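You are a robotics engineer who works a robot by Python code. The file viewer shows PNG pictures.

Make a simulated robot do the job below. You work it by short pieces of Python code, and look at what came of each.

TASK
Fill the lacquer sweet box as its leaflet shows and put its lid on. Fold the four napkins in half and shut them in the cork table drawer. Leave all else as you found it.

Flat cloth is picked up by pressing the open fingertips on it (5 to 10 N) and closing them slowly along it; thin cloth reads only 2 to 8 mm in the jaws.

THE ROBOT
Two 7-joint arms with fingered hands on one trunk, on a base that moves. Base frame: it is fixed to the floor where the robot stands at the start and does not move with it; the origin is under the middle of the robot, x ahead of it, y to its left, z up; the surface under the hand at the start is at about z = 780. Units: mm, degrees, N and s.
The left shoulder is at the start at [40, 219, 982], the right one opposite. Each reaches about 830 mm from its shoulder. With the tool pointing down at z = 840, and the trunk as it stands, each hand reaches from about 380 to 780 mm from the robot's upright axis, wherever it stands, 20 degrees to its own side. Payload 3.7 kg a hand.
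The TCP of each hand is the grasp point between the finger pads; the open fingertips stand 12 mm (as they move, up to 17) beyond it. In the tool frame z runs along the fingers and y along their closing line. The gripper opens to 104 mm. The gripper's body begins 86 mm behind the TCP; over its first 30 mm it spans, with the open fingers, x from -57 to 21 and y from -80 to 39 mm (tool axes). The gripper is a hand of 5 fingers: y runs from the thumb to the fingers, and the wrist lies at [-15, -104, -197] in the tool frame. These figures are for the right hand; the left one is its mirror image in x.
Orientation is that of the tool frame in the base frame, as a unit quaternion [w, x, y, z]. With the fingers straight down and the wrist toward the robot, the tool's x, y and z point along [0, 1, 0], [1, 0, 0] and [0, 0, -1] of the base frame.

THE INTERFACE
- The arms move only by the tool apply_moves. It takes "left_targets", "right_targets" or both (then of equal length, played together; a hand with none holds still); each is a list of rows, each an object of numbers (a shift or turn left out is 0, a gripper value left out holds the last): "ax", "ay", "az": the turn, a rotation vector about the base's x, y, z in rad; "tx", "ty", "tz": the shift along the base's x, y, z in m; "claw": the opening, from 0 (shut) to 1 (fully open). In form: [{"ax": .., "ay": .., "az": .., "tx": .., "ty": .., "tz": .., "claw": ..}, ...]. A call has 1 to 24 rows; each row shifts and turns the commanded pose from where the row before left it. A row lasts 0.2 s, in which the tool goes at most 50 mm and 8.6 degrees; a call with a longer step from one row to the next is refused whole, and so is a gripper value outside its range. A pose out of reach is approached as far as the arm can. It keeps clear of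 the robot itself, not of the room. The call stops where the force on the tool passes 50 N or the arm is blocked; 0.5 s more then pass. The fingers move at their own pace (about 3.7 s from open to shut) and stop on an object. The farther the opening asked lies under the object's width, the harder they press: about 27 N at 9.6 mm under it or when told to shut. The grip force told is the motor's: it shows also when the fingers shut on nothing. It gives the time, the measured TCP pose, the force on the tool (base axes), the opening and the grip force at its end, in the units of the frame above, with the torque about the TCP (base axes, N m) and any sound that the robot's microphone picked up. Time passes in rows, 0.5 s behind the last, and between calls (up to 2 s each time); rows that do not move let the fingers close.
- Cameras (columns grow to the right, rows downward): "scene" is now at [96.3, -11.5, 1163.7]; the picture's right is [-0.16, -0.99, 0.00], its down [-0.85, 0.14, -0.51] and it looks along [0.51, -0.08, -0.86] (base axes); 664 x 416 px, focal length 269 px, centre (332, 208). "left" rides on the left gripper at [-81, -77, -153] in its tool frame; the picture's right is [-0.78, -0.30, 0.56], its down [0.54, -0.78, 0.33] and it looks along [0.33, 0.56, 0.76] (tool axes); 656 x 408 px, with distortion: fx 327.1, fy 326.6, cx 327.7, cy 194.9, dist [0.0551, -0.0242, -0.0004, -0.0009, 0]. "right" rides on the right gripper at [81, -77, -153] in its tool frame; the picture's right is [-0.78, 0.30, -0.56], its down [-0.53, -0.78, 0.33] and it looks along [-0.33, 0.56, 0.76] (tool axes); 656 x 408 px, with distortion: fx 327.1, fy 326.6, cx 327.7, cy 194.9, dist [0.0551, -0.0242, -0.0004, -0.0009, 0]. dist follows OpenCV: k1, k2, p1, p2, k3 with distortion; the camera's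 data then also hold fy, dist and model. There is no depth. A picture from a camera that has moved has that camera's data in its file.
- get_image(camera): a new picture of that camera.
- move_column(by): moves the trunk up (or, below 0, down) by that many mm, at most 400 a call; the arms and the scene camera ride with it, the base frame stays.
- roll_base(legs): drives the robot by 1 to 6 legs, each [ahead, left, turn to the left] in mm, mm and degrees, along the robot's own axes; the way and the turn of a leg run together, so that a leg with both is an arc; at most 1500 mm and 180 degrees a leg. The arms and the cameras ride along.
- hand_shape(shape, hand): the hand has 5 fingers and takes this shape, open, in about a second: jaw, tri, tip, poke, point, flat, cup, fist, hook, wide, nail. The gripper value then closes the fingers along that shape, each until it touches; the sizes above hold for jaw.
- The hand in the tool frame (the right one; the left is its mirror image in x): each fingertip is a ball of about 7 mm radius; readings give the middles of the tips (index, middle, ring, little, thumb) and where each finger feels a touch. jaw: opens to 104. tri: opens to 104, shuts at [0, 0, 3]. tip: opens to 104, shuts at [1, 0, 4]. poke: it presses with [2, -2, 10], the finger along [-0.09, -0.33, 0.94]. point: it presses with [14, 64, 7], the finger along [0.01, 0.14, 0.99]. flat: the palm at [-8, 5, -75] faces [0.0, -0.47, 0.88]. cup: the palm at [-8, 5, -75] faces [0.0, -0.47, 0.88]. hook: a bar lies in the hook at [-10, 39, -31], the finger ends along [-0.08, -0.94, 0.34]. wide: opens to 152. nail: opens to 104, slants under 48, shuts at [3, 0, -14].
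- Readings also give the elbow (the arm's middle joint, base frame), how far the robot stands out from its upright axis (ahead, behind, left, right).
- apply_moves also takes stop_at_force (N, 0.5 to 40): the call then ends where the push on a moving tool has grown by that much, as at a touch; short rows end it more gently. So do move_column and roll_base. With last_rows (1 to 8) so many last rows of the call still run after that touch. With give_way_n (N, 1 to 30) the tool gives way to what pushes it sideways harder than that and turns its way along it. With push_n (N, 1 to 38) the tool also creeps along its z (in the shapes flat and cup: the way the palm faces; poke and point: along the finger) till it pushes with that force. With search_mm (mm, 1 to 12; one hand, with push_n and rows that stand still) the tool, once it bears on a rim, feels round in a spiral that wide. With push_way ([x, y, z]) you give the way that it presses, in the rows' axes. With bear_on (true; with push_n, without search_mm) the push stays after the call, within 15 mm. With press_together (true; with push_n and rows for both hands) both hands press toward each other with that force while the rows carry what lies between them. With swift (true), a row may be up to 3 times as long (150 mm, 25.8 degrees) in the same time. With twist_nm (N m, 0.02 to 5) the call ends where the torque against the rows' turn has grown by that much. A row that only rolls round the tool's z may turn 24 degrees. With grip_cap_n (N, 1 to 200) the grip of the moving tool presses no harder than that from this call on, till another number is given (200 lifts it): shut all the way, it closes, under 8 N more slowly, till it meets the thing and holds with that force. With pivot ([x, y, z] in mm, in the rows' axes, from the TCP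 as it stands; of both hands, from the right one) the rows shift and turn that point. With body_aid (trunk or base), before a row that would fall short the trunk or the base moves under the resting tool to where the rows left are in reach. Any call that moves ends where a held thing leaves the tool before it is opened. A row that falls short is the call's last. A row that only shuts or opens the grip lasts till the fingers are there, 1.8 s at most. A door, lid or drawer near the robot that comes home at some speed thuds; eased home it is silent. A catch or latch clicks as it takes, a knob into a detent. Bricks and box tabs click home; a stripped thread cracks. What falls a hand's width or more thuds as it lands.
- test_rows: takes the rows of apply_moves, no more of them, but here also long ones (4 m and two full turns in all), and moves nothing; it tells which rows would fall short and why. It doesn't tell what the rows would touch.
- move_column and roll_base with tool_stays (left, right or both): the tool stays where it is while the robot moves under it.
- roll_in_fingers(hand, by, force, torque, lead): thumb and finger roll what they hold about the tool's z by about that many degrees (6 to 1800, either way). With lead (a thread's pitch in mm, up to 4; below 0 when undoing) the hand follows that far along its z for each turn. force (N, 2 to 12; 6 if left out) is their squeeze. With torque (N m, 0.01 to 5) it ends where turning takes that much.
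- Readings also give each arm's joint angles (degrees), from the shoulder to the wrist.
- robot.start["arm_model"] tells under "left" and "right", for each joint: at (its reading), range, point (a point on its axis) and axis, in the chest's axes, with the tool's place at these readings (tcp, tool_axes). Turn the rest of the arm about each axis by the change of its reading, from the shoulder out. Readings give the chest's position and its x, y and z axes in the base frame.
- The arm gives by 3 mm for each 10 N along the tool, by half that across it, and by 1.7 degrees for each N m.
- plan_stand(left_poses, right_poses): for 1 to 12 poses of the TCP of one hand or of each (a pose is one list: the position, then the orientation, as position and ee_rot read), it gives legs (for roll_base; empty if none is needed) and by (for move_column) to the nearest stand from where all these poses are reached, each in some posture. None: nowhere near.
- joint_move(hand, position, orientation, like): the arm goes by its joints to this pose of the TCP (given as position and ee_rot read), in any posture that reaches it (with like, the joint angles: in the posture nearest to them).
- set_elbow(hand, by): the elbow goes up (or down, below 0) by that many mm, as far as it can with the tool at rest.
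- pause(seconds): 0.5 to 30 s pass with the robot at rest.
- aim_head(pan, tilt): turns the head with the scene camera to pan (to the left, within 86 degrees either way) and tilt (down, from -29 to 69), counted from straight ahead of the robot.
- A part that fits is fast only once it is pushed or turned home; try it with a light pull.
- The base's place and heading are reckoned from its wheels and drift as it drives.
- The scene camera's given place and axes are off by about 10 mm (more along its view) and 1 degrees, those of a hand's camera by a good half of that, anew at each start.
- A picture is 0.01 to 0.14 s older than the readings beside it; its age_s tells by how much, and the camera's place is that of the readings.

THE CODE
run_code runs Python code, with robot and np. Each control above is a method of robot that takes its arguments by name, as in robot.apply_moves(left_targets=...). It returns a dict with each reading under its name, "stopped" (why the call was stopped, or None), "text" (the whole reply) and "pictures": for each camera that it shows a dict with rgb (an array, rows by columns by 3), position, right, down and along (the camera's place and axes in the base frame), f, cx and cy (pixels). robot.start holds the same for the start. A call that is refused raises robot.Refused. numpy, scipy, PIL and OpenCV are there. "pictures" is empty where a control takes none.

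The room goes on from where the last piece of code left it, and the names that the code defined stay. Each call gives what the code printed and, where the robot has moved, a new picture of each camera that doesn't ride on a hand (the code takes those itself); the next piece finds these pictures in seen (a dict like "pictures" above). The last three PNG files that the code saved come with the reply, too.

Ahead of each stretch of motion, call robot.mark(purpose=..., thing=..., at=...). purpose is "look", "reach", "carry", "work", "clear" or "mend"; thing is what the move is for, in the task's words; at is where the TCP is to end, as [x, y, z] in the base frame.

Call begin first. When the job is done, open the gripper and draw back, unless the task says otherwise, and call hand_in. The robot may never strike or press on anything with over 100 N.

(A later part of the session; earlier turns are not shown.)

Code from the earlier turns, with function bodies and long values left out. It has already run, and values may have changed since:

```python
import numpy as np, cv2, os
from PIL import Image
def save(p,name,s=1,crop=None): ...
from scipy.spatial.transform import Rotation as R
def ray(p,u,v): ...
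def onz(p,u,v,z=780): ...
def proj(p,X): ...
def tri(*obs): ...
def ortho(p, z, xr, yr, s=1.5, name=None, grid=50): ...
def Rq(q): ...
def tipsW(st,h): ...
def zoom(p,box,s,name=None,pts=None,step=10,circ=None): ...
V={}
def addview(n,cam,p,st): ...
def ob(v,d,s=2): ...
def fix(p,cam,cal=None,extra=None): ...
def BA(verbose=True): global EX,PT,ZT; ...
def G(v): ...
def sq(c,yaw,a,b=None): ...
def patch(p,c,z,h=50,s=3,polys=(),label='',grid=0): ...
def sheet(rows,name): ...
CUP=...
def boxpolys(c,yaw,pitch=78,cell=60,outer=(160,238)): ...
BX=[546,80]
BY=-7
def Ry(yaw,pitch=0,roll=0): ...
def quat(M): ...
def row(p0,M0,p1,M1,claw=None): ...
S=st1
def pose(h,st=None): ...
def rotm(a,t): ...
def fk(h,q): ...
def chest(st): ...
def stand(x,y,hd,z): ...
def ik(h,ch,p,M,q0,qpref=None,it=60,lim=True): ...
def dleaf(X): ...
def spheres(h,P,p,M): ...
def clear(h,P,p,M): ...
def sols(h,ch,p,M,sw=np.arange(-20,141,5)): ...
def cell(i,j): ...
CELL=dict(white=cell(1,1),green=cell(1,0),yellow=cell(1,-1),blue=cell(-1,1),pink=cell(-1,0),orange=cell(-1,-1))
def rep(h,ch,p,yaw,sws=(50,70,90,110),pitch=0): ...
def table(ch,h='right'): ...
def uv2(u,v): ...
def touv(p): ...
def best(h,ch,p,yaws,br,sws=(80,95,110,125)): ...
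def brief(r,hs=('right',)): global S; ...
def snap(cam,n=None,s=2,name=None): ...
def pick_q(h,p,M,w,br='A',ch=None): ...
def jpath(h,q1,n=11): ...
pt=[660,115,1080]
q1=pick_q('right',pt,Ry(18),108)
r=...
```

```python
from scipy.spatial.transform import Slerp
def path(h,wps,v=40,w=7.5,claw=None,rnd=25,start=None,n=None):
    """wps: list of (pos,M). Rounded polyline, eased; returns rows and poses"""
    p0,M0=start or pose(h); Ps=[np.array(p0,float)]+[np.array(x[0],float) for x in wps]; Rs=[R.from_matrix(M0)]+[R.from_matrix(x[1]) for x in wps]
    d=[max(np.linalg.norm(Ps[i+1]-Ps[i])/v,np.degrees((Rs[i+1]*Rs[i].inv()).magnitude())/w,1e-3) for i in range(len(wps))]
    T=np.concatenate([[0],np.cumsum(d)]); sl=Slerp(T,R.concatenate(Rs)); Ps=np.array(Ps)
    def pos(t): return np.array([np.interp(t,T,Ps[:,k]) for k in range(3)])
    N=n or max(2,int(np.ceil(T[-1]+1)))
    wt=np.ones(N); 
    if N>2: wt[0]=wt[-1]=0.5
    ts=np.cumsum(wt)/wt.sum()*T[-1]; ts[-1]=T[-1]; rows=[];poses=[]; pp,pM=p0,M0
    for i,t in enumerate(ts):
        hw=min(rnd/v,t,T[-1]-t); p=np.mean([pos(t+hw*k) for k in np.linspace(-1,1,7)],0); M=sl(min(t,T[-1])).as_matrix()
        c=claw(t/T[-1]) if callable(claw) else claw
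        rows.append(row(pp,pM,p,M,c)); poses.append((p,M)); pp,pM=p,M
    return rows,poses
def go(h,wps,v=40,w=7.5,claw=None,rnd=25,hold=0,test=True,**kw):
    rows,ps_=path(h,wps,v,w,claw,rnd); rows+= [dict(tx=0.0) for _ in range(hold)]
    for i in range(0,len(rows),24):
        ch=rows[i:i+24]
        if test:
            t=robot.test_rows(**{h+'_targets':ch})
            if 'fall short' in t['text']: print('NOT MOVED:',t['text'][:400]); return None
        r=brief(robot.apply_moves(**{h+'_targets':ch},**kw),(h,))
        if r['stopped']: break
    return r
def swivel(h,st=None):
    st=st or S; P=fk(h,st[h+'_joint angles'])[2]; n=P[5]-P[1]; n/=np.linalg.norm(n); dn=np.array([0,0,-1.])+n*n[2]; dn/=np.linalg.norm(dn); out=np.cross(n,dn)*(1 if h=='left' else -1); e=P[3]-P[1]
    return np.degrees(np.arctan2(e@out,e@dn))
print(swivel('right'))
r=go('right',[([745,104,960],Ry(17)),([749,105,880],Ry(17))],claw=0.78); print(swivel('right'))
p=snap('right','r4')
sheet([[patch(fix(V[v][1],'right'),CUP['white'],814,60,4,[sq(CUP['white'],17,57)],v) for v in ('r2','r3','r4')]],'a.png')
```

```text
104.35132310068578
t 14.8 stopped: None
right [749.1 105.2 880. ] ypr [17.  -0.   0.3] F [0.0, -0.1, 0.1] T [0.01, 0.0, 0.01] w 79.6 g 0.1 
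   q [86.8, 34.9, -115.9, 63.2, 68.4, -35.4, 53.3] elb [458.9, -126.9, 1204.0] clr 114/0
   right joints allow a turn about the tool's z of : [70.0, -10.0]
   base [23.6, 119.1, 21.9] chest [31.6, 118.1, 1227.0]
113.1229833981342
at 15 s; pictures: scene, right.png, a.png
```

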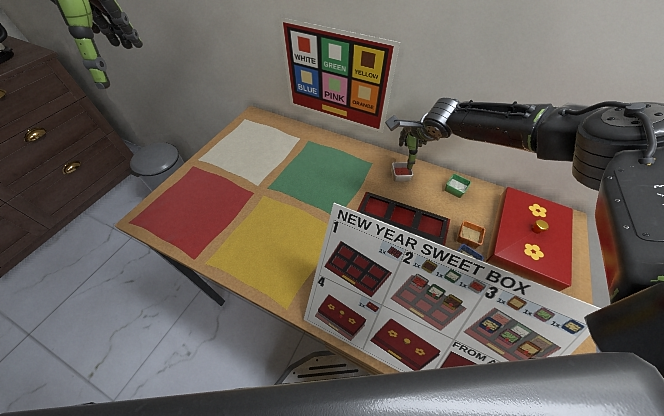

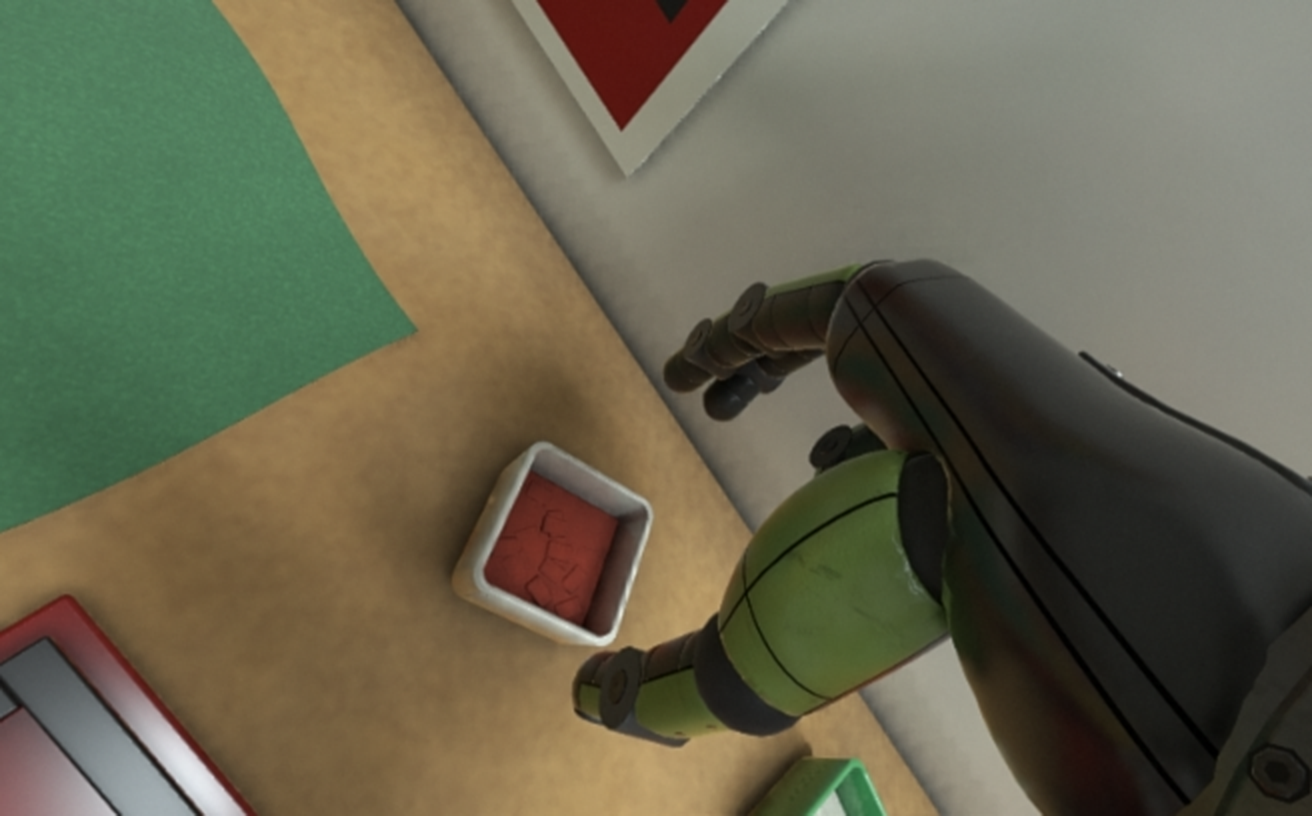

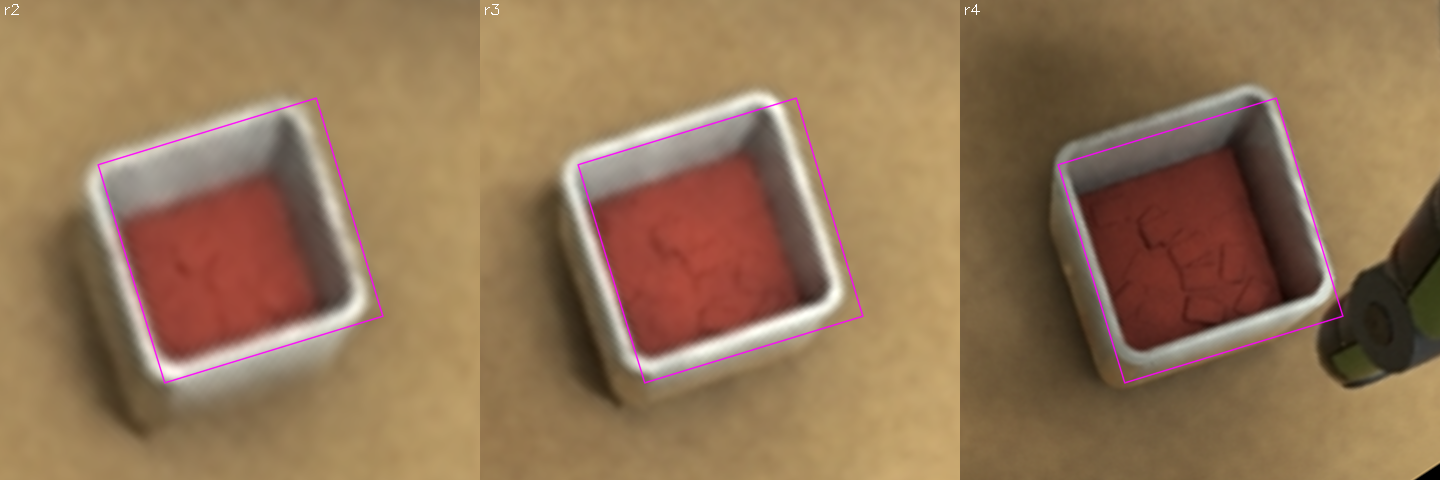

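```python
def over(p,polys,box,s,name=None):
    im=zoom(p,box,s,step=0); x0,y0=box[:2]
    for P,col in polys:
        P=np.array(P); Q=np.vstack([np.linspace(P[i],P[(i+1)%len(P)],6) for i in range(len(P))])
        q=(proj(p,Q)-[x0,y0])*s
        cv2.polylines(im,[np.round(q*8).astype(np.int32)],True,col,1,cv2.LINE_AA,3)
    if name: Image.fromarray(im).save(name)
    return im
def sq3(c,yaw,a,z,b=None): return np.c_[sq(c,yaw,a,b),np.full(4,z)]
MG,CY,YE=(255,0,255),(0,255,255),(255,255,0)
a=over(fix(V['r4'][1],'right'),[(sq3([753,104],17,56,814),MG),(sq3([753,104],17,52,777),CY)],(215,210,345,335),5)
b=over(G('r0'),[(sq3([738,-68],-20,56,814),MG),(sq3([738,-68],-20,52,777),CY)],(235,0,330,91),650/95)
Image.fromarray(np.hstack([a[:620],b[:620]])).save('a.png')
print(S['right_fingertips'])
```

```text
[[9.4, 48.1, 3.9], [-9.1, 48.2, 3.6], [-24.6, -6.7, -54.8], [-36.6, -8.0, -62.1], [0.3, -47.6, 2.9]]
at 15 s; pictures: a.png
```

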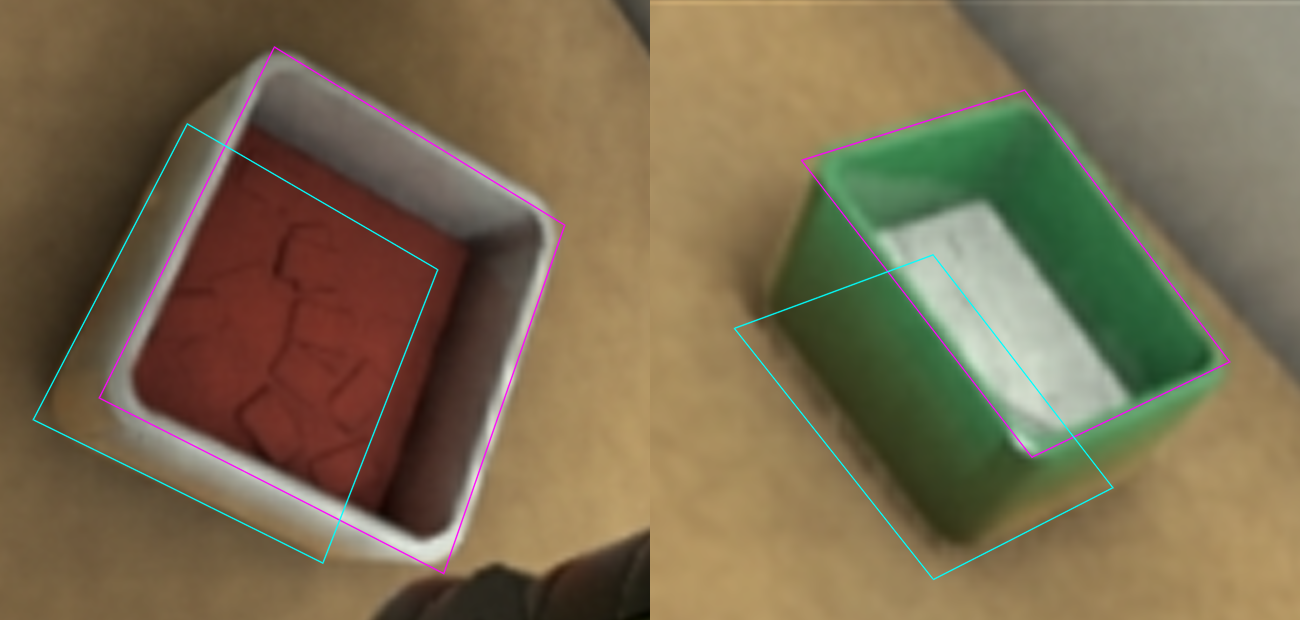

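```python
def grasp(h,p,M,cap=9,v=28):
    rows,_=path(h,[(p,M)],v=v)
    rows+=[dict(claw=0.3),dict(tx=0.0)]
    r=brief(robot.apply_moves(**{h+'_targets':rows},grip_cap_n=cap),(h,)); print(r[h+'_fingertips']); return r
r=grasp('right',[752.5,104.5,806],Ry(17))
p=snap('right','r5')
```

```text
t 17.7 stopped: None
right [752.3 104.4 806.1] ypr [16.8  0.1 -0.2] F [0.0, 0.2, 0.2] T [-0.03, 0.02, 0.01] w 51.4 g 9.0 
   q [76.6, 29.1, -114.2, 50.5, 67.7, -28.9, 50.8] elb [455.0, -97.9, 1153.0] clr 77/0
   left_mean force : [-0.23, -0.26, -0.22]
   right_mean force : [0.07, 0.05, 0.05]
   right_touch : [[7.7, 27.2, 3.9], [-8.8, 28.0, 3.5], None, None, [0.6, -28.4, 3.0]]
   right joints allow a turn about the tool's z of : [50.0, 0.0]
   base [23.6, 119.1, 21.9] chest [31.5, 118.2, 1227.0]
[[8.3, 33.1, 3.8], [-8.9, 33.4, 4.4], [-25.2, -6.9, -62.4], [-36.1, -8.0, -67.8], [1.4, -34.9, 2.7]]
at 18 s; pictures: scene, right.png
```

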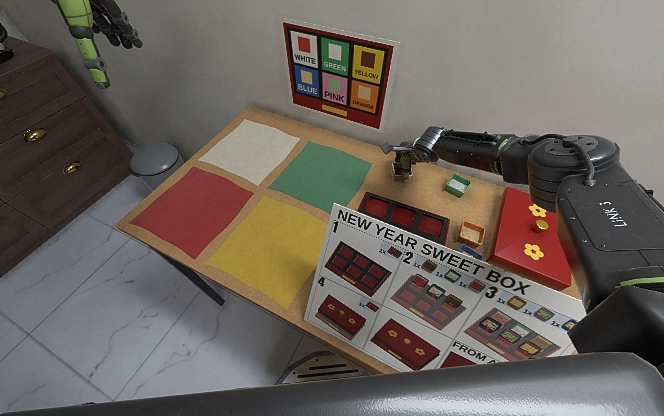

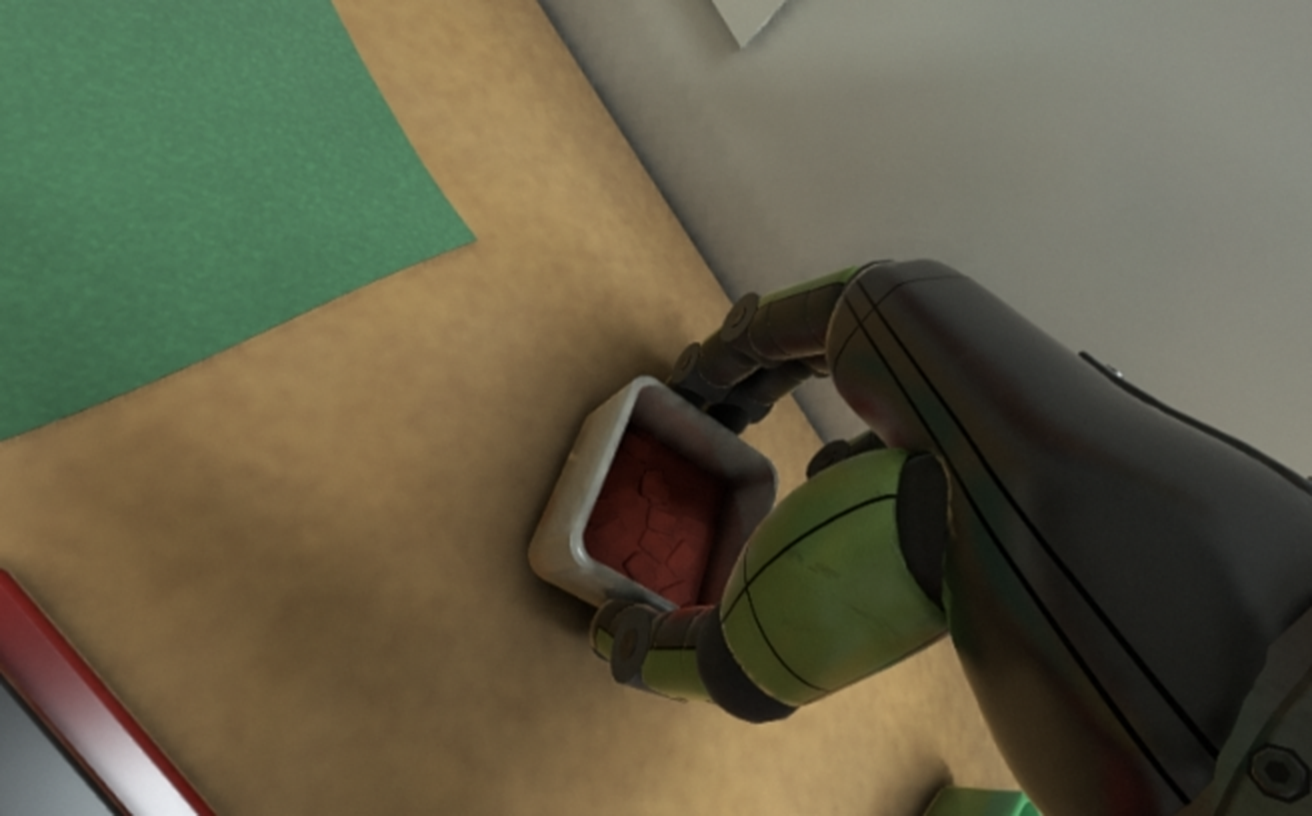

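```python
robot.mark(purpose='carry',thing='white cup into the back left cell',at=[*CELL['white'],814])
p,M=pose('right')
r=go('right',[(p+[0,0,55],M),([*CELL['white'],862],Ry(-7)),([*CELL['white'],838],Ry(-7))],v=30); print(swivel('right'))
p=snap('right','r6')
def held(z_rim=8,off=(0,0),dyaw=0):
    p,M=pose('right'); L=np.array([[1,1],[1,-1],[-1,-1],[-1,1]]); c,s=np.cos(np.radians(dyaw)),np.sin(np.radians(dyaw)); L=L@np.array([[c,s],[-s,c]])
    return [(p+np.c_[L*28+off,np.full(4,-z_rim)]@M.T,MG),(p+np.c_[L*25+off,np.full(4,37-z_rim)]@M.T,CY)]
def chk(v,z_rim=8,off=(0,0),name='a.png'):
    over(fix(V[v][1],'right'),held(z_rim,off)+[(np.c_[P,np.full(4,794)],YE) for P in boxpolys(BX,BY,cell=61)],(130,120,430,400),3.6,name)
chk('r6')
```

```text
t 20.2 stopped: None
right [594.1 152.4 838.1] ypr [-6.9 -0.3 -0.2] F [-0.2, 0.0, -0.6] T [0.01, -0.03, 0.01] w 51.0 g 8.6 
   q [82.2, 30.8, -115.6, 93.7, 40.4, -70.7, 112.5] elb [458.9, -105.1, 1181.2] clr 56/1
   right_touch : [[8.1, 27.9, 4.1], [-9.0, 28.7, 4.4], None, None, [0.7, -29.3, 3.4]]
   right joints allow a turn about the tool's z of : [110.0, -60.0]
   base [23.6, 119.1, 21.9] chest [31.4, 118.3, 1226.9]
107.21792241973793
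at 20 s; pictures: scene, right.png, a.png
```

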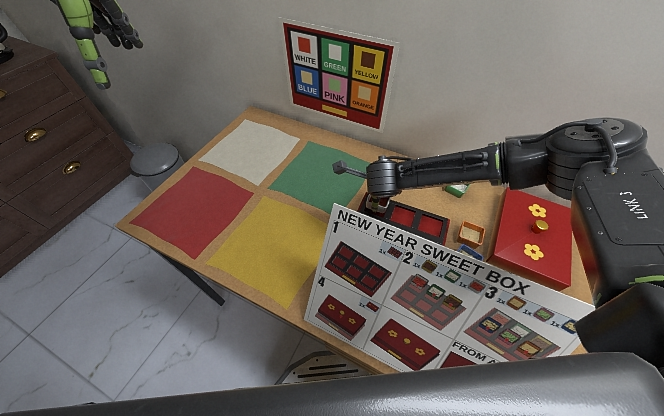

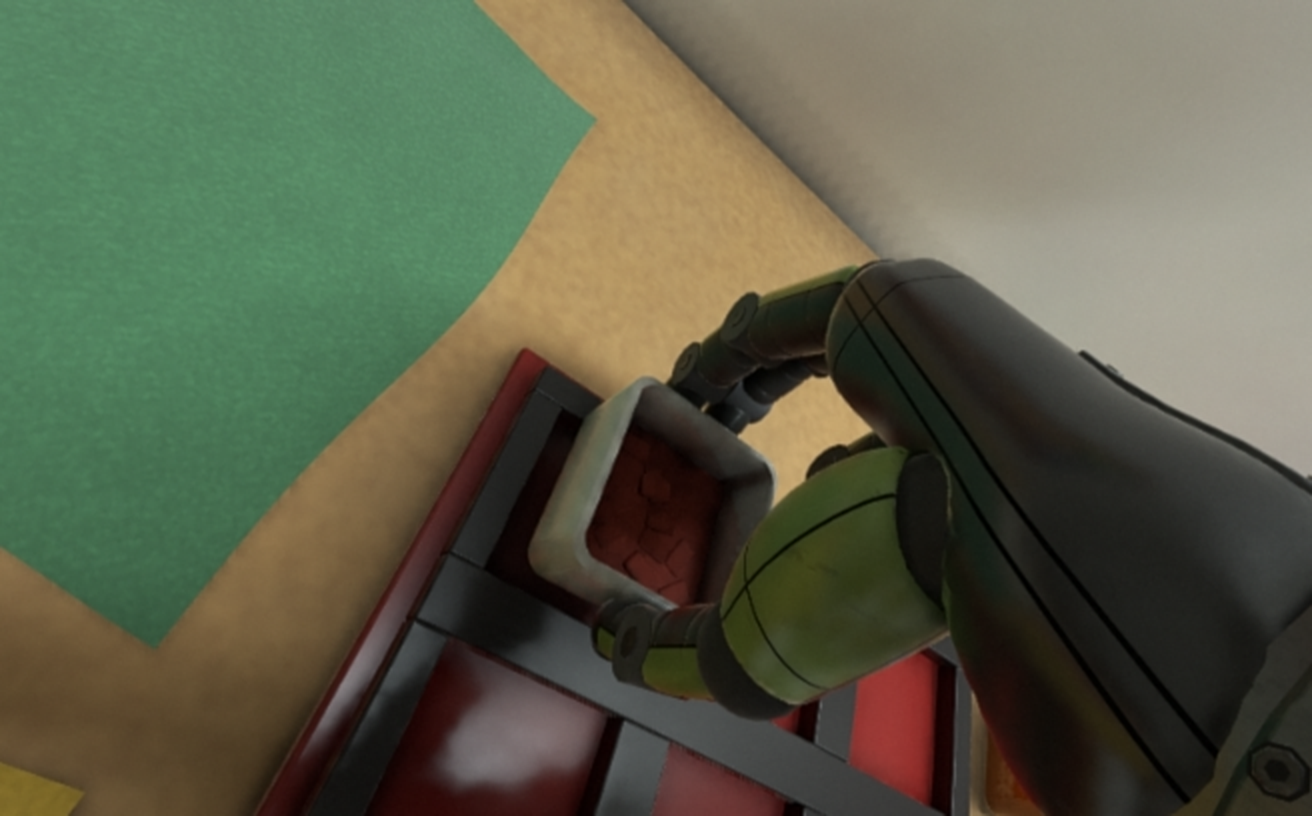

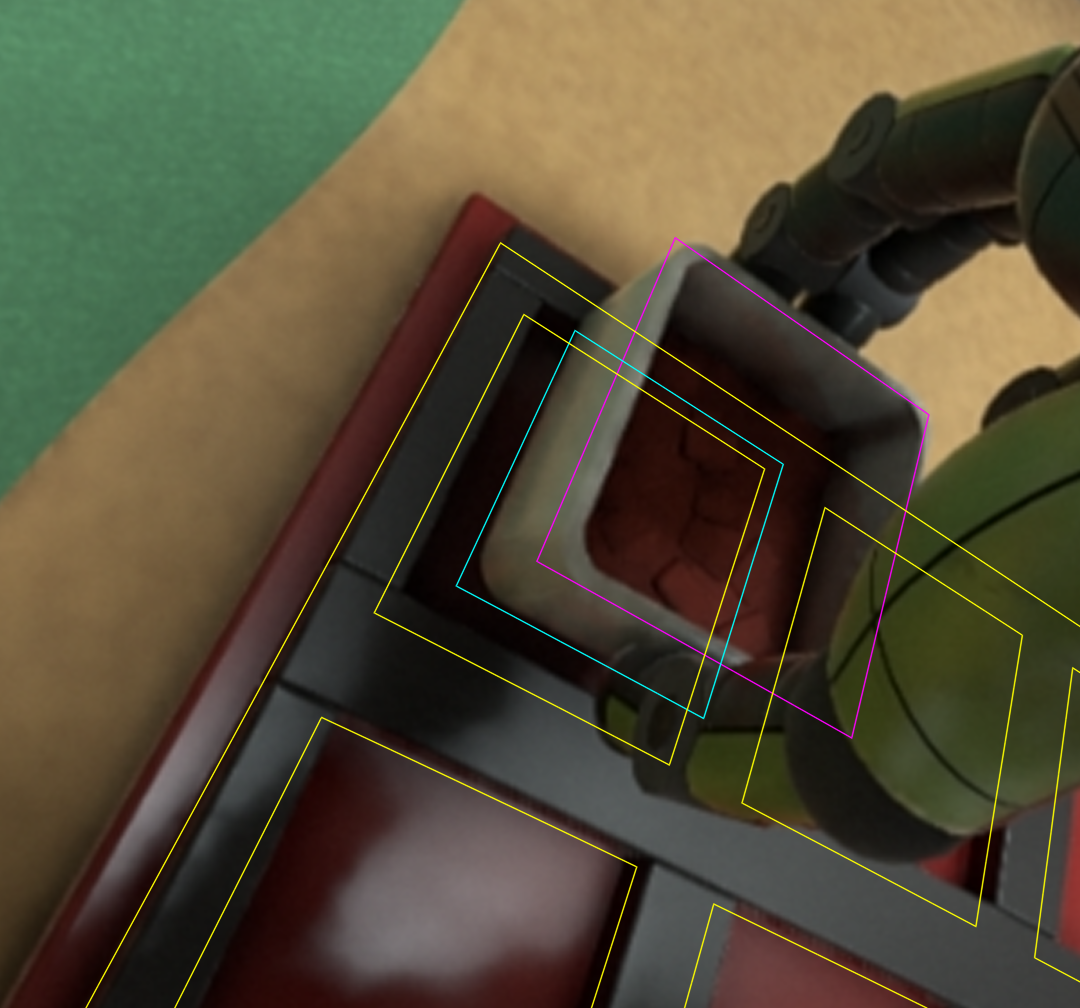

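```python
def gam(p,g=0.6):
    q=dict(p); q['rgb']=(255*(np.asarray(p['rgb'])/255.)**g).astype(np.uint8); return q
def F(v): return gam(fix(V[v][1],V[v][0]))
sheet([[patch(F(v),[570,140],794,80,4.2,boxpolys(BX,BY,cell=61),v) for v in vs] for vs in (('r2','r3'),('r4','r6'))],'a.png')
```

```text
at 20 s; pictures: a.png
```

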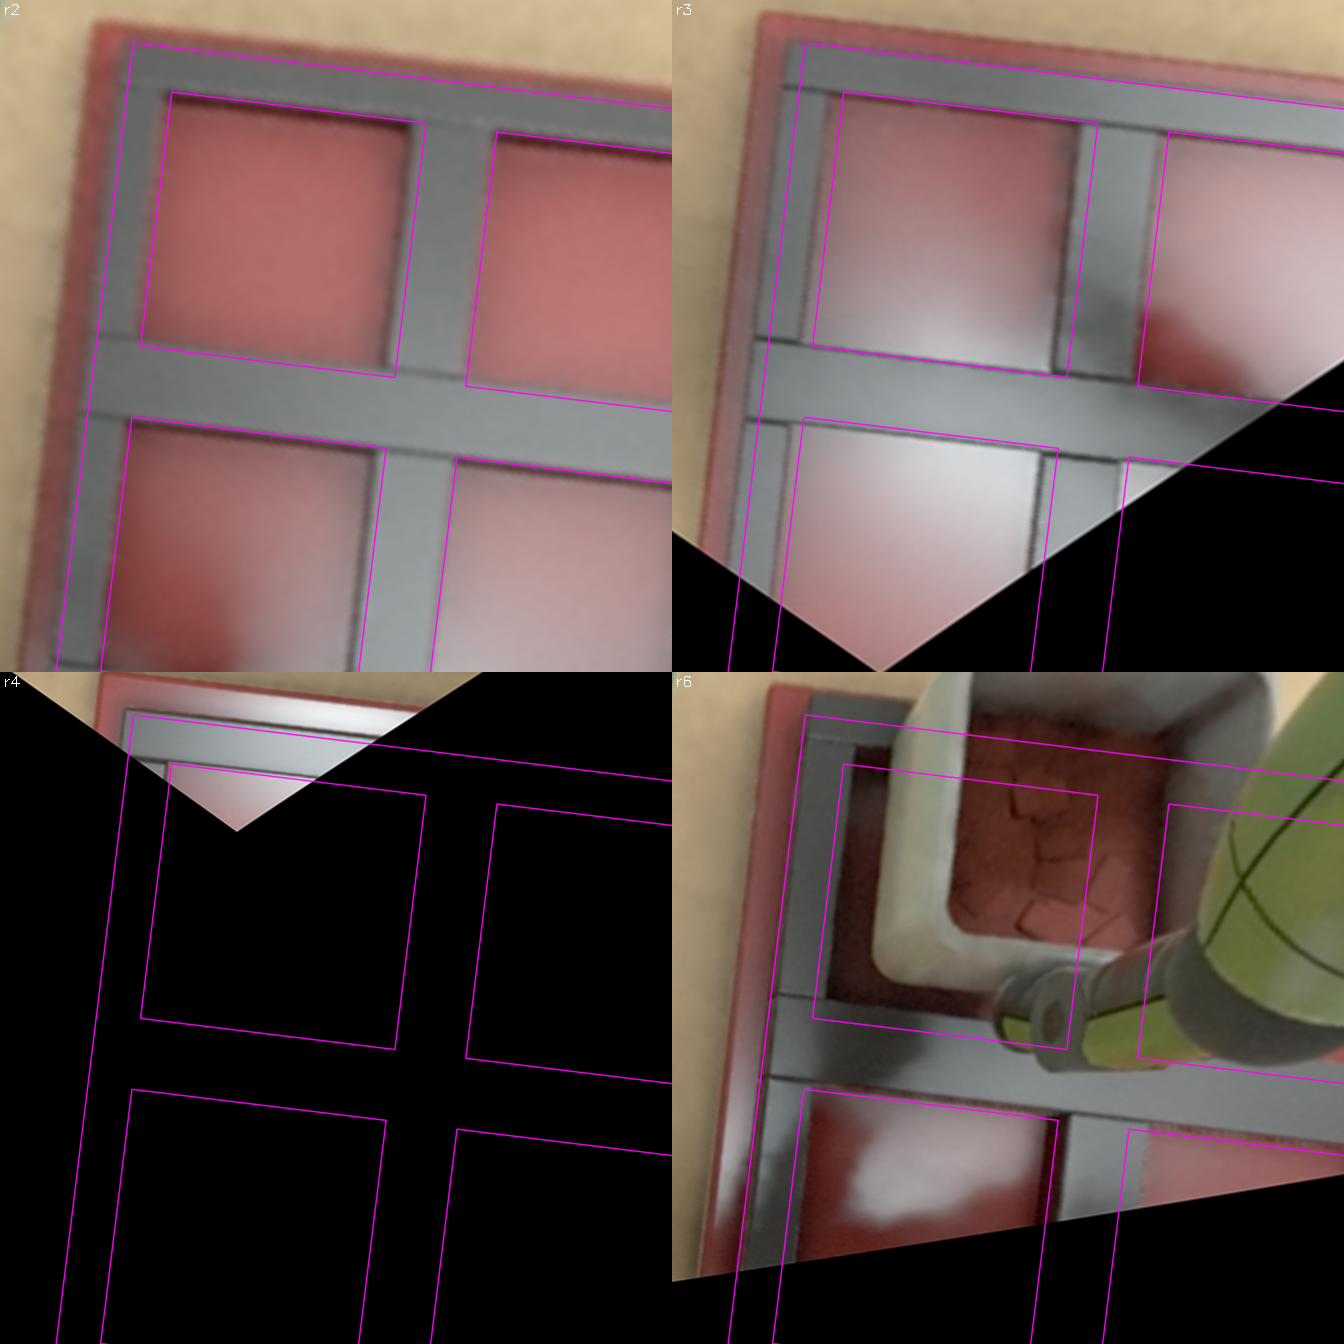

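```python
def lower(h,xy,M,zend,f=2.5):
    p,M0=pose(h); rows,_=path(h,[([*xy,p[2]-8],M),([*xy,zend],M)],v=6,rnd=3)
    return brief(robot.apply_moves(**{h+'_targets':rows},stop_at_force=f),(h,))
r=lower('right',[597.6,151.3],Ry(-7),808)
p=snap('right','r7')
```

```text
t 21.8 stopped: stopped in row 6 (right hand): the force on the tool changed by as much as was asked; the commanded pose now lies on the row's line, as far along as the tool got
right [597.4 152.2 822.6] ypr [-6.8 -0.2  0.2] F [-0.2, 0.0, 0.2] T [-0.02, -0.02, 0.01] w 51.0 g 9.0 
   q [80.1, 30.3, -115.4, 91.1, 39.1, -68.8, 112.4] elb [458.0, -103.0, 1171.0] clr 60/1
   right_touch : [[8.3, 27.9, 3.6], [-8.6, 27.5, 4.3], None, None, [-0.3, -28.3, 2.8]]
   right joints allow a turn about the tool's z of : [100.0, -60.0]
   stopped in row 6 (right hand) : the force on the tool changed by as much as was asked; the commanded pose now lies on the row's line, as far along as the tool got
   base [23.6, 119.1, 21.9] chest [30.8, 118.2, 1227.0]
at 22 s; pictures: scene, right.png
```

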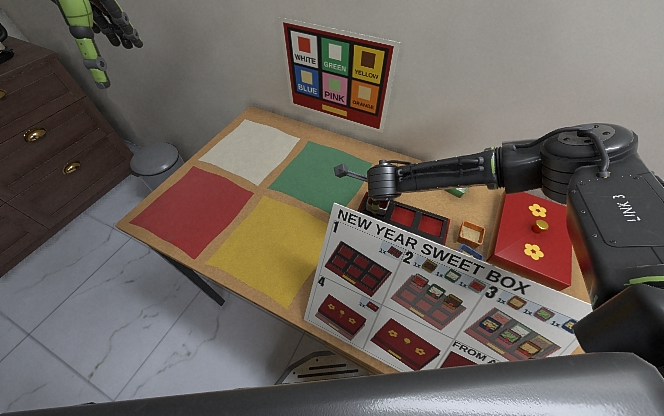

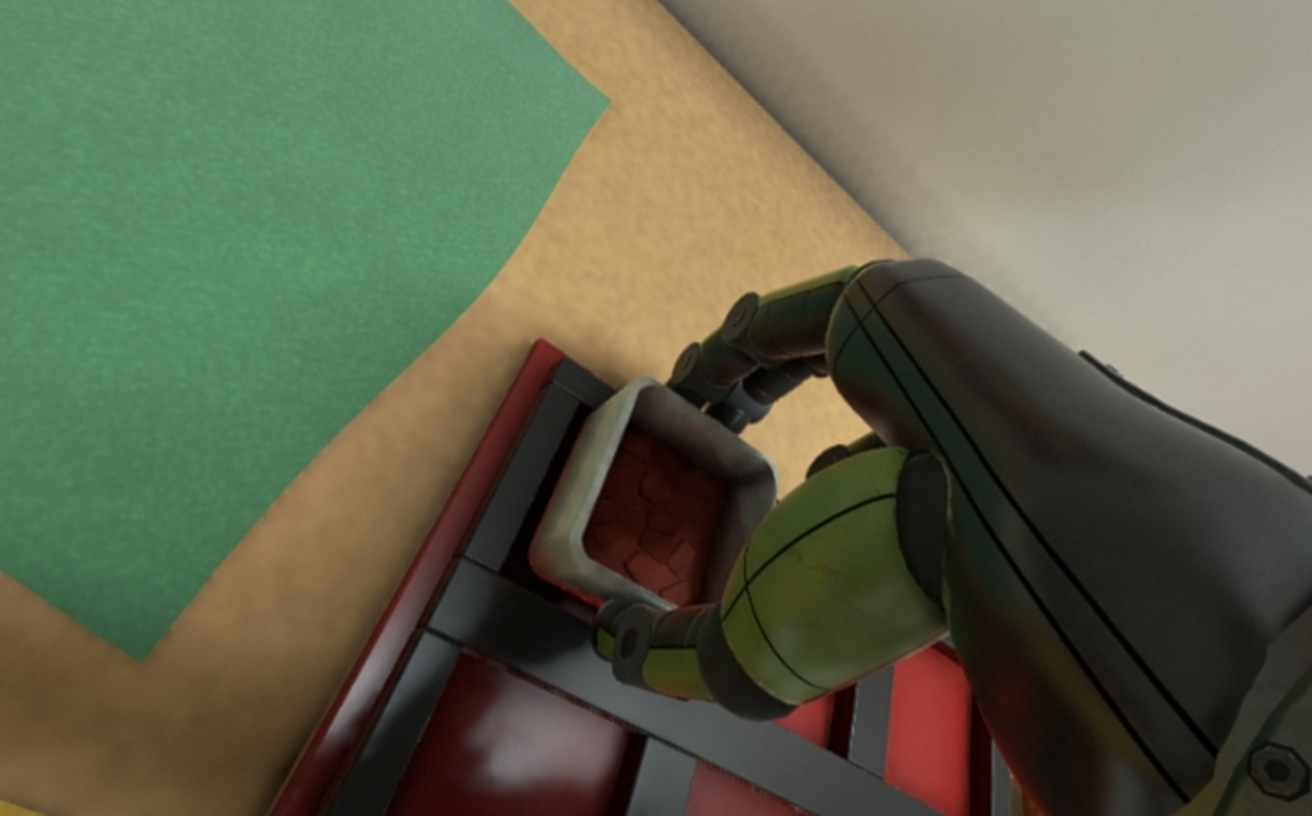

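```python
ob('r6',dict(T_gFR=(597,121),T_gNR=(159,647),T_yFR=(83,793),bFL=(527,347),fFL=(549,367),s1o=(536,390),s2o=(447,553),s2i=(483,570),s3o=(414,621),s3i=(448,636)))
ob('r7',dict(T_gFR=(611,100),T_gNR=(144,661),bFL=(541,338),fFL=(565,358),s1o=(551,382),s2o=(458,556),s2i=(497,574),s3o=(424,628),s3i=(460,646)))
ob('r4',dict(T_gFR=(417,331),bFL=(67,594),fFL=(49,638),s1i=(21,706)))
ob('r3',dict(T_gFR=(440,384),T_gFL=(240,78),bFL=(283,516),fFL=(279,531),s1o=(262,544),s1i=(273,560),s2o=(140,622),s2i=(152,637),s3o=(97,650),s3i=(106,666)))
ob('r2',dict(T_gFR=(551,382),T_gFL=(421,153),T_gNR=(268,508),T_yFR=(225,541),bFL=(450,467),bNL=(179,628),fNL=(239,605),fFL=(453,477),T_wFR=(398,125),T_wNR=(55,158),footL=(147,653)))
ob('r5',dict(T_gFR=(477,240)))
ob('l2',dict(T_wFR=(997,163),T_wNR=(988,412),T_wNL=(735,414),T_gFL=(1036,151),T_rFL=(737,439),T_rFR=(996,443),T_yFL=(1041,438)))
BA()
zoom(F('r7'),(190,150,400,380),5,'a.png');
```

```text
cost 60.957674932320785 zt 779.1196556343756
left [-6.05, 4.68, -2.14, -0.05, -0.09, -0.73]
right [-2.42, -0.43, 1.2, -0.1, 0.04, -0.45]
scene [3.81, 1.56, -12.63, 1.13, -0.18, -0.46]
l0 [1.34, -1.37, 1.37, 0.01, -0.28, 0.03]
r0 [0.09, 1.06, -0.36, 0.3, -0.06, 0.21]
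s0 [0.99, -0.34, -0.25, -0.06, -0.05, 0.06]
l1 [-0.35, -0.58, 3.5, -0.01, -0.11, 0.06]
r1 [-0.18, 1.27, 0.84, 0.14, 0.03, 0.11]
s1 [-1.16, 0.23, 0.22, 0.06, 0.03, -0.04]
r2 [-0.33, 0.47, -0.3, -0.02, -0.01, 0.02]
l2 [0.58, -0.59, -0.16, -0.18, -0.13, -0.24]
s2 [0.0, 0.0, -0.0, -0.0, -0.0, -0.0]
r3 [0.6, 0.04, -0.96, -0.23, 0.03, -0.16]
r4 [-0.79, -0.63, 0.34, -0.08, 0.06, -0.0]
r5 [-1.1, -0.03, -0.78, -0.02, 0.14, 0.02]
r6 [-0.63, 0.87, -0.97, 0.15, 0.11, 0.1]
r7 [-0.27, 0.28, -1.81, 0.06, 0.07, -0.04]
('l0', 'T_gNR', array([1. , 0.2]))
('l1', 'T_gNR', array([1.1, 0.1]))
('l1', 'T_yFR', array([-1. , -0.6]))
('l1', 'bFL', array([-0.5, -1.5]))
('s1', 'T_tNR', array([0.1, 1.1]))
('l1', 'left', 0, array([1.2, 1.6]))
('l1', 'left', 1, array([-0.2,  0.6]))
('l1', 'left', 2, array([-0.1,  0.4]))
('l1', 'left', 4, array([-4.5, -4.1]))
('r1', 'right', 0, array([ 0.1, -0.7]))
('r1', 'right', 1, array([ 1.3, -0.2]))
('r1', 'right', 2, array([0.7, 0.6]))
('r1', 'right', 3, array([-0.1,  0.4]))
('r1', 'right', 4, array([-0.3, -1.7]))
('s1', 'left', 0, array([-1.7,  3.5]))
('s1', 'left', 1, array([-1.8,  3.3]))
('s1', 'left', 4, array([-1.9,  2.7]))
('s1', 'right', 0, array([1.6, 0.2]))
('s1', 'right', 1, array([ 2. , -0.2]))
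('s1', 'right', 4, array([ 0.7, -1.2]))
T_gFL [828.6 447.7 779.2]
T_gFR [783.2 200.8 779.1]
T_gNR [532.8 249.1 780.4]
T_lNLb [ 518.  -155.2  779.1]
T_rFL [593.8 770.4 779.1]
T_rFR [549.1 524.8 778.5]
T_tFR [ 763.2 -441.3  779.1]
T_tNR [ 131.9 -334.4  779.1]
T_wFR [828.4 480.  779.1]
T_wNL [624.4 771.2 779. ]
T_wNR [578.8 526.8 779.1]
T_yFL [548.1 492.6 779.4]
T_yFR [502.7 247.2 778.5]
T_yNR [256.  290.9 779.2]
bFL [650.2 195.1 786.3]
bFR [617.9 -57.4 788.8]
bNL [455.2 218.3 770.1]
bNR [423.8 -32.4 778.6]
fFL [641.6 187.9 796.1]
fFR [615.8 -47.9 793.6]
fNL [483.6 207.6 794.3]
fNR [454.6 -29.3 790.7]
flF [ 683.5 -272.1  832.3]
flN [ 549.6 -245.5  828.1]
footL [436.1 217.  790.7]
knob [ 619.4 -260.   851.3]
lFL [ 755.4 -203.3  825.3]
lFR [ 709.6 -355.6  843.2]
lNL [ 514.6 -154.6  827.8]
lNR [ 481.5 -314.9  825.9]
leafBL [244.2 244.4 784.8]
leafBR [ 174.3 -165.   794.2]
leafTL [ 393.7  224.3 1043.4]
s1i [629.2 178.5 799.3]
s1o [631.8 189.2 795. ]
s2i [570.4 186.1 796.7]
s2o [572.4 196.5 792.1]
s3i [551.2 188.9 796. ]
s3o [553.3 197.7 790.5]
at 22 s; pictures: a.png
```

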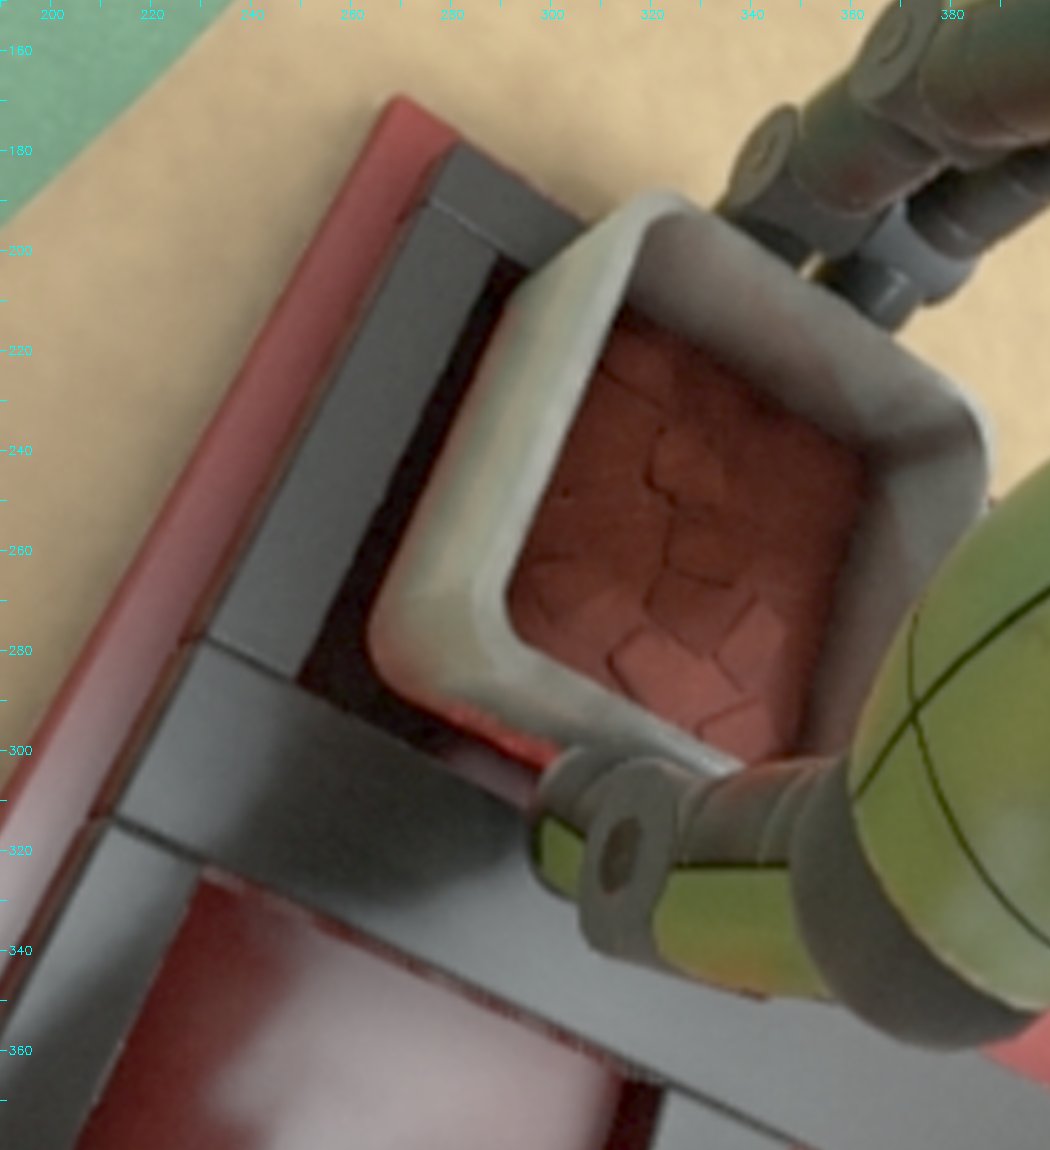

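```python
p5,M5=pose('right',V['r5'][2]); p7,M7=pose('right',V['r7'][2])
c5=(p5+M5@[-1,-0.5,0])[:2]; c7=(p7+M7@[-1,-0.5,0])[:2]
a=[patch(F('r5'),c5,814,55,4,[sq(c5,17,56)],'r5 rim 814'),patch(F('r5'),c5,779,55,4,[sq(c5,17,50)],'r5 foot 779'),patch(F('r4'),c5,779,55,4,[sq(c5,17,50)],'r4 foot 779')]
b=[patch(F('r7'),c7,z,55,4,[sq(c7,-7,50),sq(c7,-7,60)],'r7 %d'%z) for z in (795.5,799,803)]
sheet([a,b],'a.png')
sheet([[zoom(F('r3'),(20,240,220,408),4.0)[:640,:660],zoom(F('r2'),(80,220,330,408),3.0*1.1)[:620,:660].copy() if False else zoom(F('r6'),(170,160,370,400),3.3)[:640,:660]]],'b.png')
```

```text
at 22 s; pictures: a.png, b.png
```

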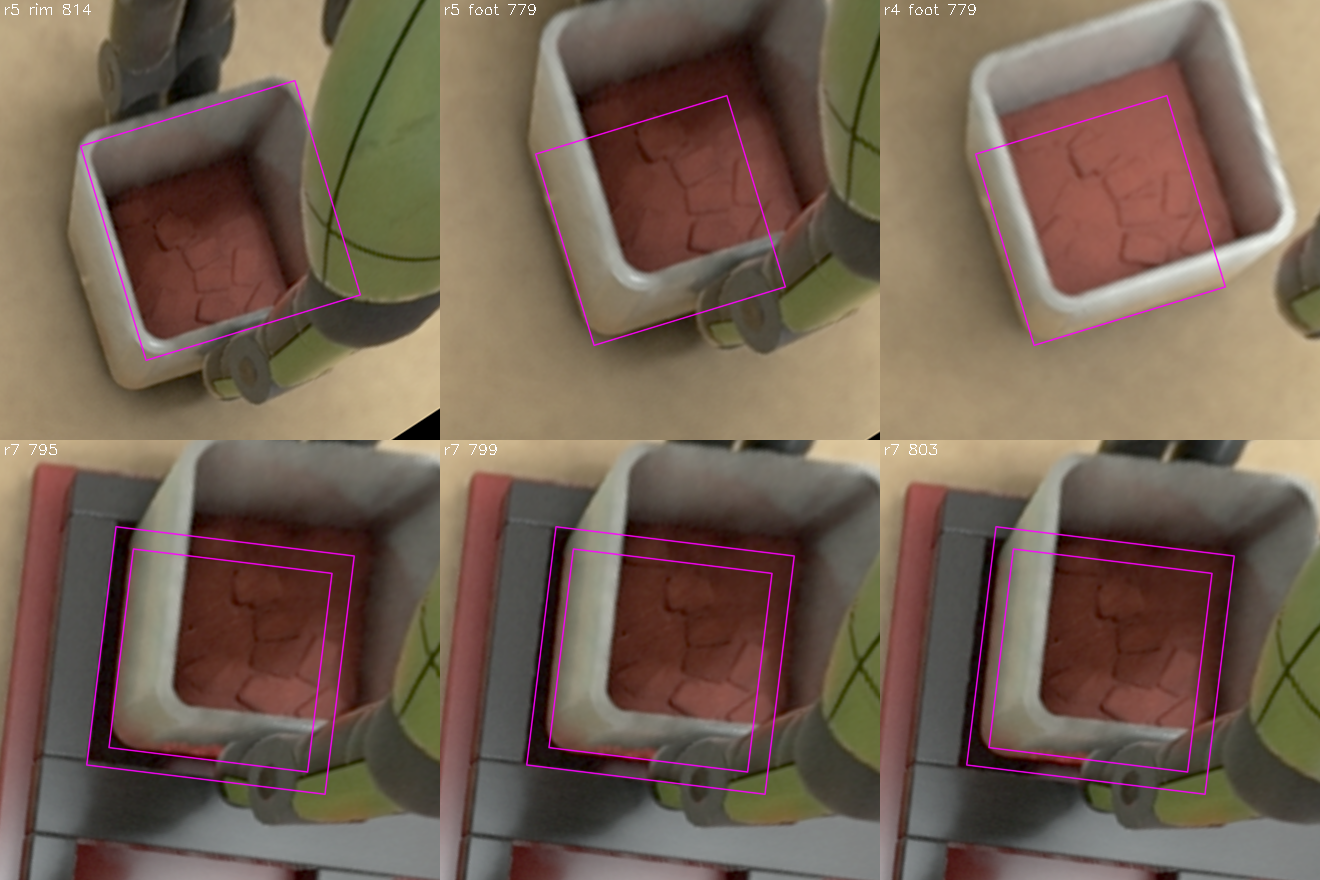

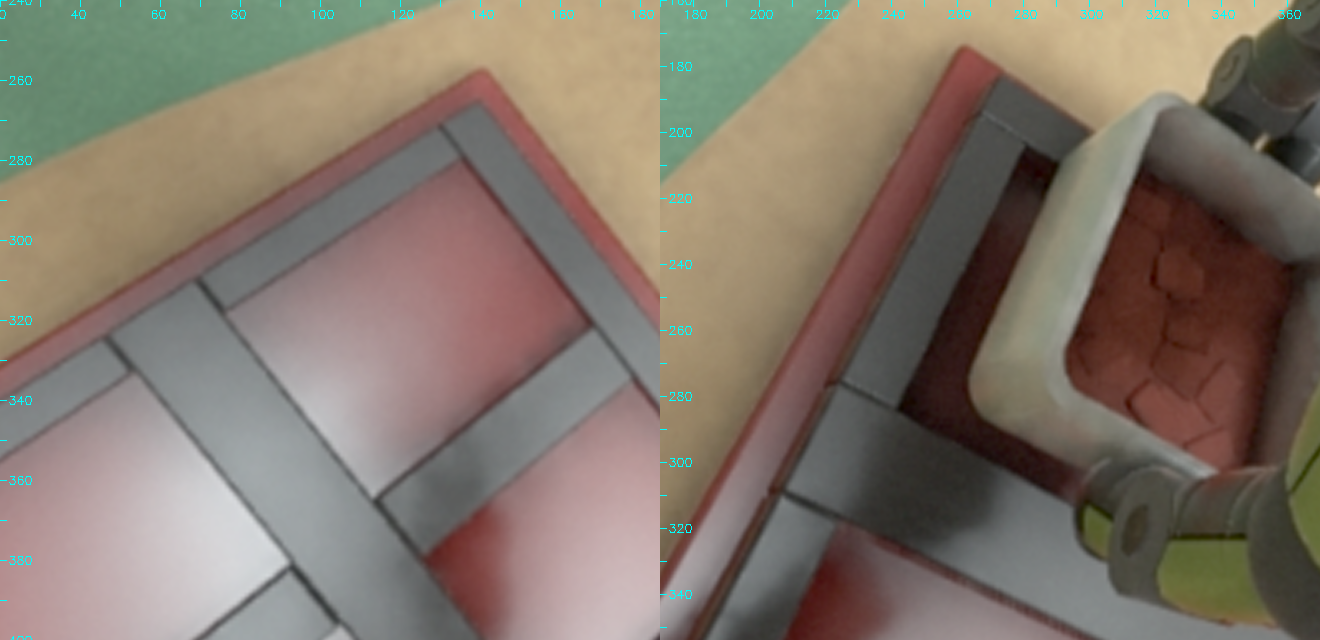

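```python
r=brief(robot.apply_moves(right_targets=[dict(tx=0.0)]*3,push_n=2))
```

```text
t 22.5 stopped: None
right [597.4 151.9 822.4] ypr [-6.8 -0.2  0.2] F [-0.2, 0.0, 1.8] T [-0.02, -0.06, 0.0] w 50.8 g 9.2 
   q [80.1, 30.4, -115.4, 91.2, 39.0, -68.7, 112.4] elb [457.9, -104.0, 1170.1] clr 60/1
   left_mean force : [-0.2, -0.19, -0.16]
   right_mean force : [-0.03, -0.01, 0.61]
   right_touch : [[9.5, 27.8, 3.7], [-9.3, 27.9, 3.6], None, None, [0.0, -28.7, 3.7]]
   right joints allow a turn about the tool's z of : [100.0, -60.0]
   base [23.6, 119.1, 21.9] chest [30.6, 118.2, 1227.0]
at 23 s; pictures: scene
```

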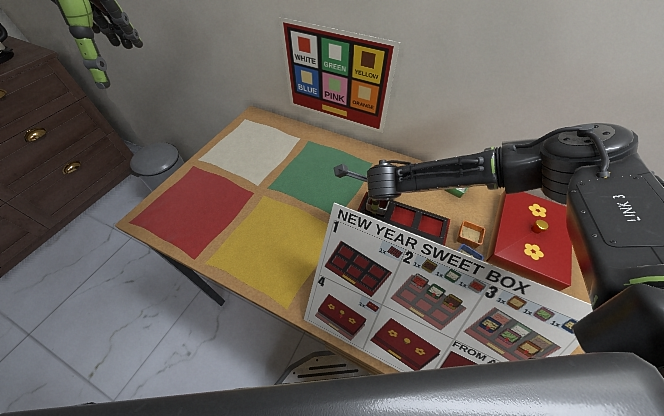

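```python
robot.mark(purpose='clear',thing='white cup',at=[597,152,880])
r=brief(robot.apply_moves(right_targets=[dict(claw=0.64)]))
p=snap('right','r8',0)
robot.mark(purpose='reach',thing='green cup of sweets',at=[740,-67,806])
p,M=pose('right')
r=go('right',[(p+[0,0,60],M),([735,-60,890],Ry(-20)),([741,-67,870],Ry(-20))],claw=lambda t:0.64 if t<0.25 else 0.76); print(swivel('right'))
p=snap('right','r9')
sheet([[patch(F('r9'),CUP['green'],814,60,4,[sq(CUP['green'],-20,56)],'r9'),zoom(F('r8'),(220,170,380,330),3)]],'a.png')
```

```text
t 23.8 stopped: None
right [597.4 151.6 821.8] ypr [-6.8 -0.2  0.2] F [-0.1, 0.0, -0.1] T [0.0, -0.02, 0.01] w 67.2 g 0.1 
   q [80.0, 30.4, -115.4, 91.1, 39.0, -68.7, 112.4] elb [457.9, -104.0, 1170.1] clr 60/1
   left_mean force : [-0.21, -0.14, -0.14]
   right_mean force : [-0.01, 0.01, 0.49]
   right joints allow a turn about the tool's z of : [100.0, -60.0]
   base [23.6, 119.1, 21.9] chest [30.8, 118.2, 1227.0]
t 26.3 stopped: None
right [741.6 -67.  869.9] ypr [-20.1   0.4  -0.2] F [-0.1, 0.0, 0.0] T [-0.02, -0.02, 0.01] w 79.6 g 0.1 
   q [85.1, 50.9, -113.4, 72.7, 53.4, -52.9, 86.3] elb [432.1, -211.0, 1201.0] clr 110/0
   right joints allow a turn about the tool's z of : [60.0, -30.0]
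   base [23.6, 119.1, 21.9] chest [31.7, 117.4, 1226.8]
111.13184682638658
at 26 s; pictures: scene, right.png, a.png
```

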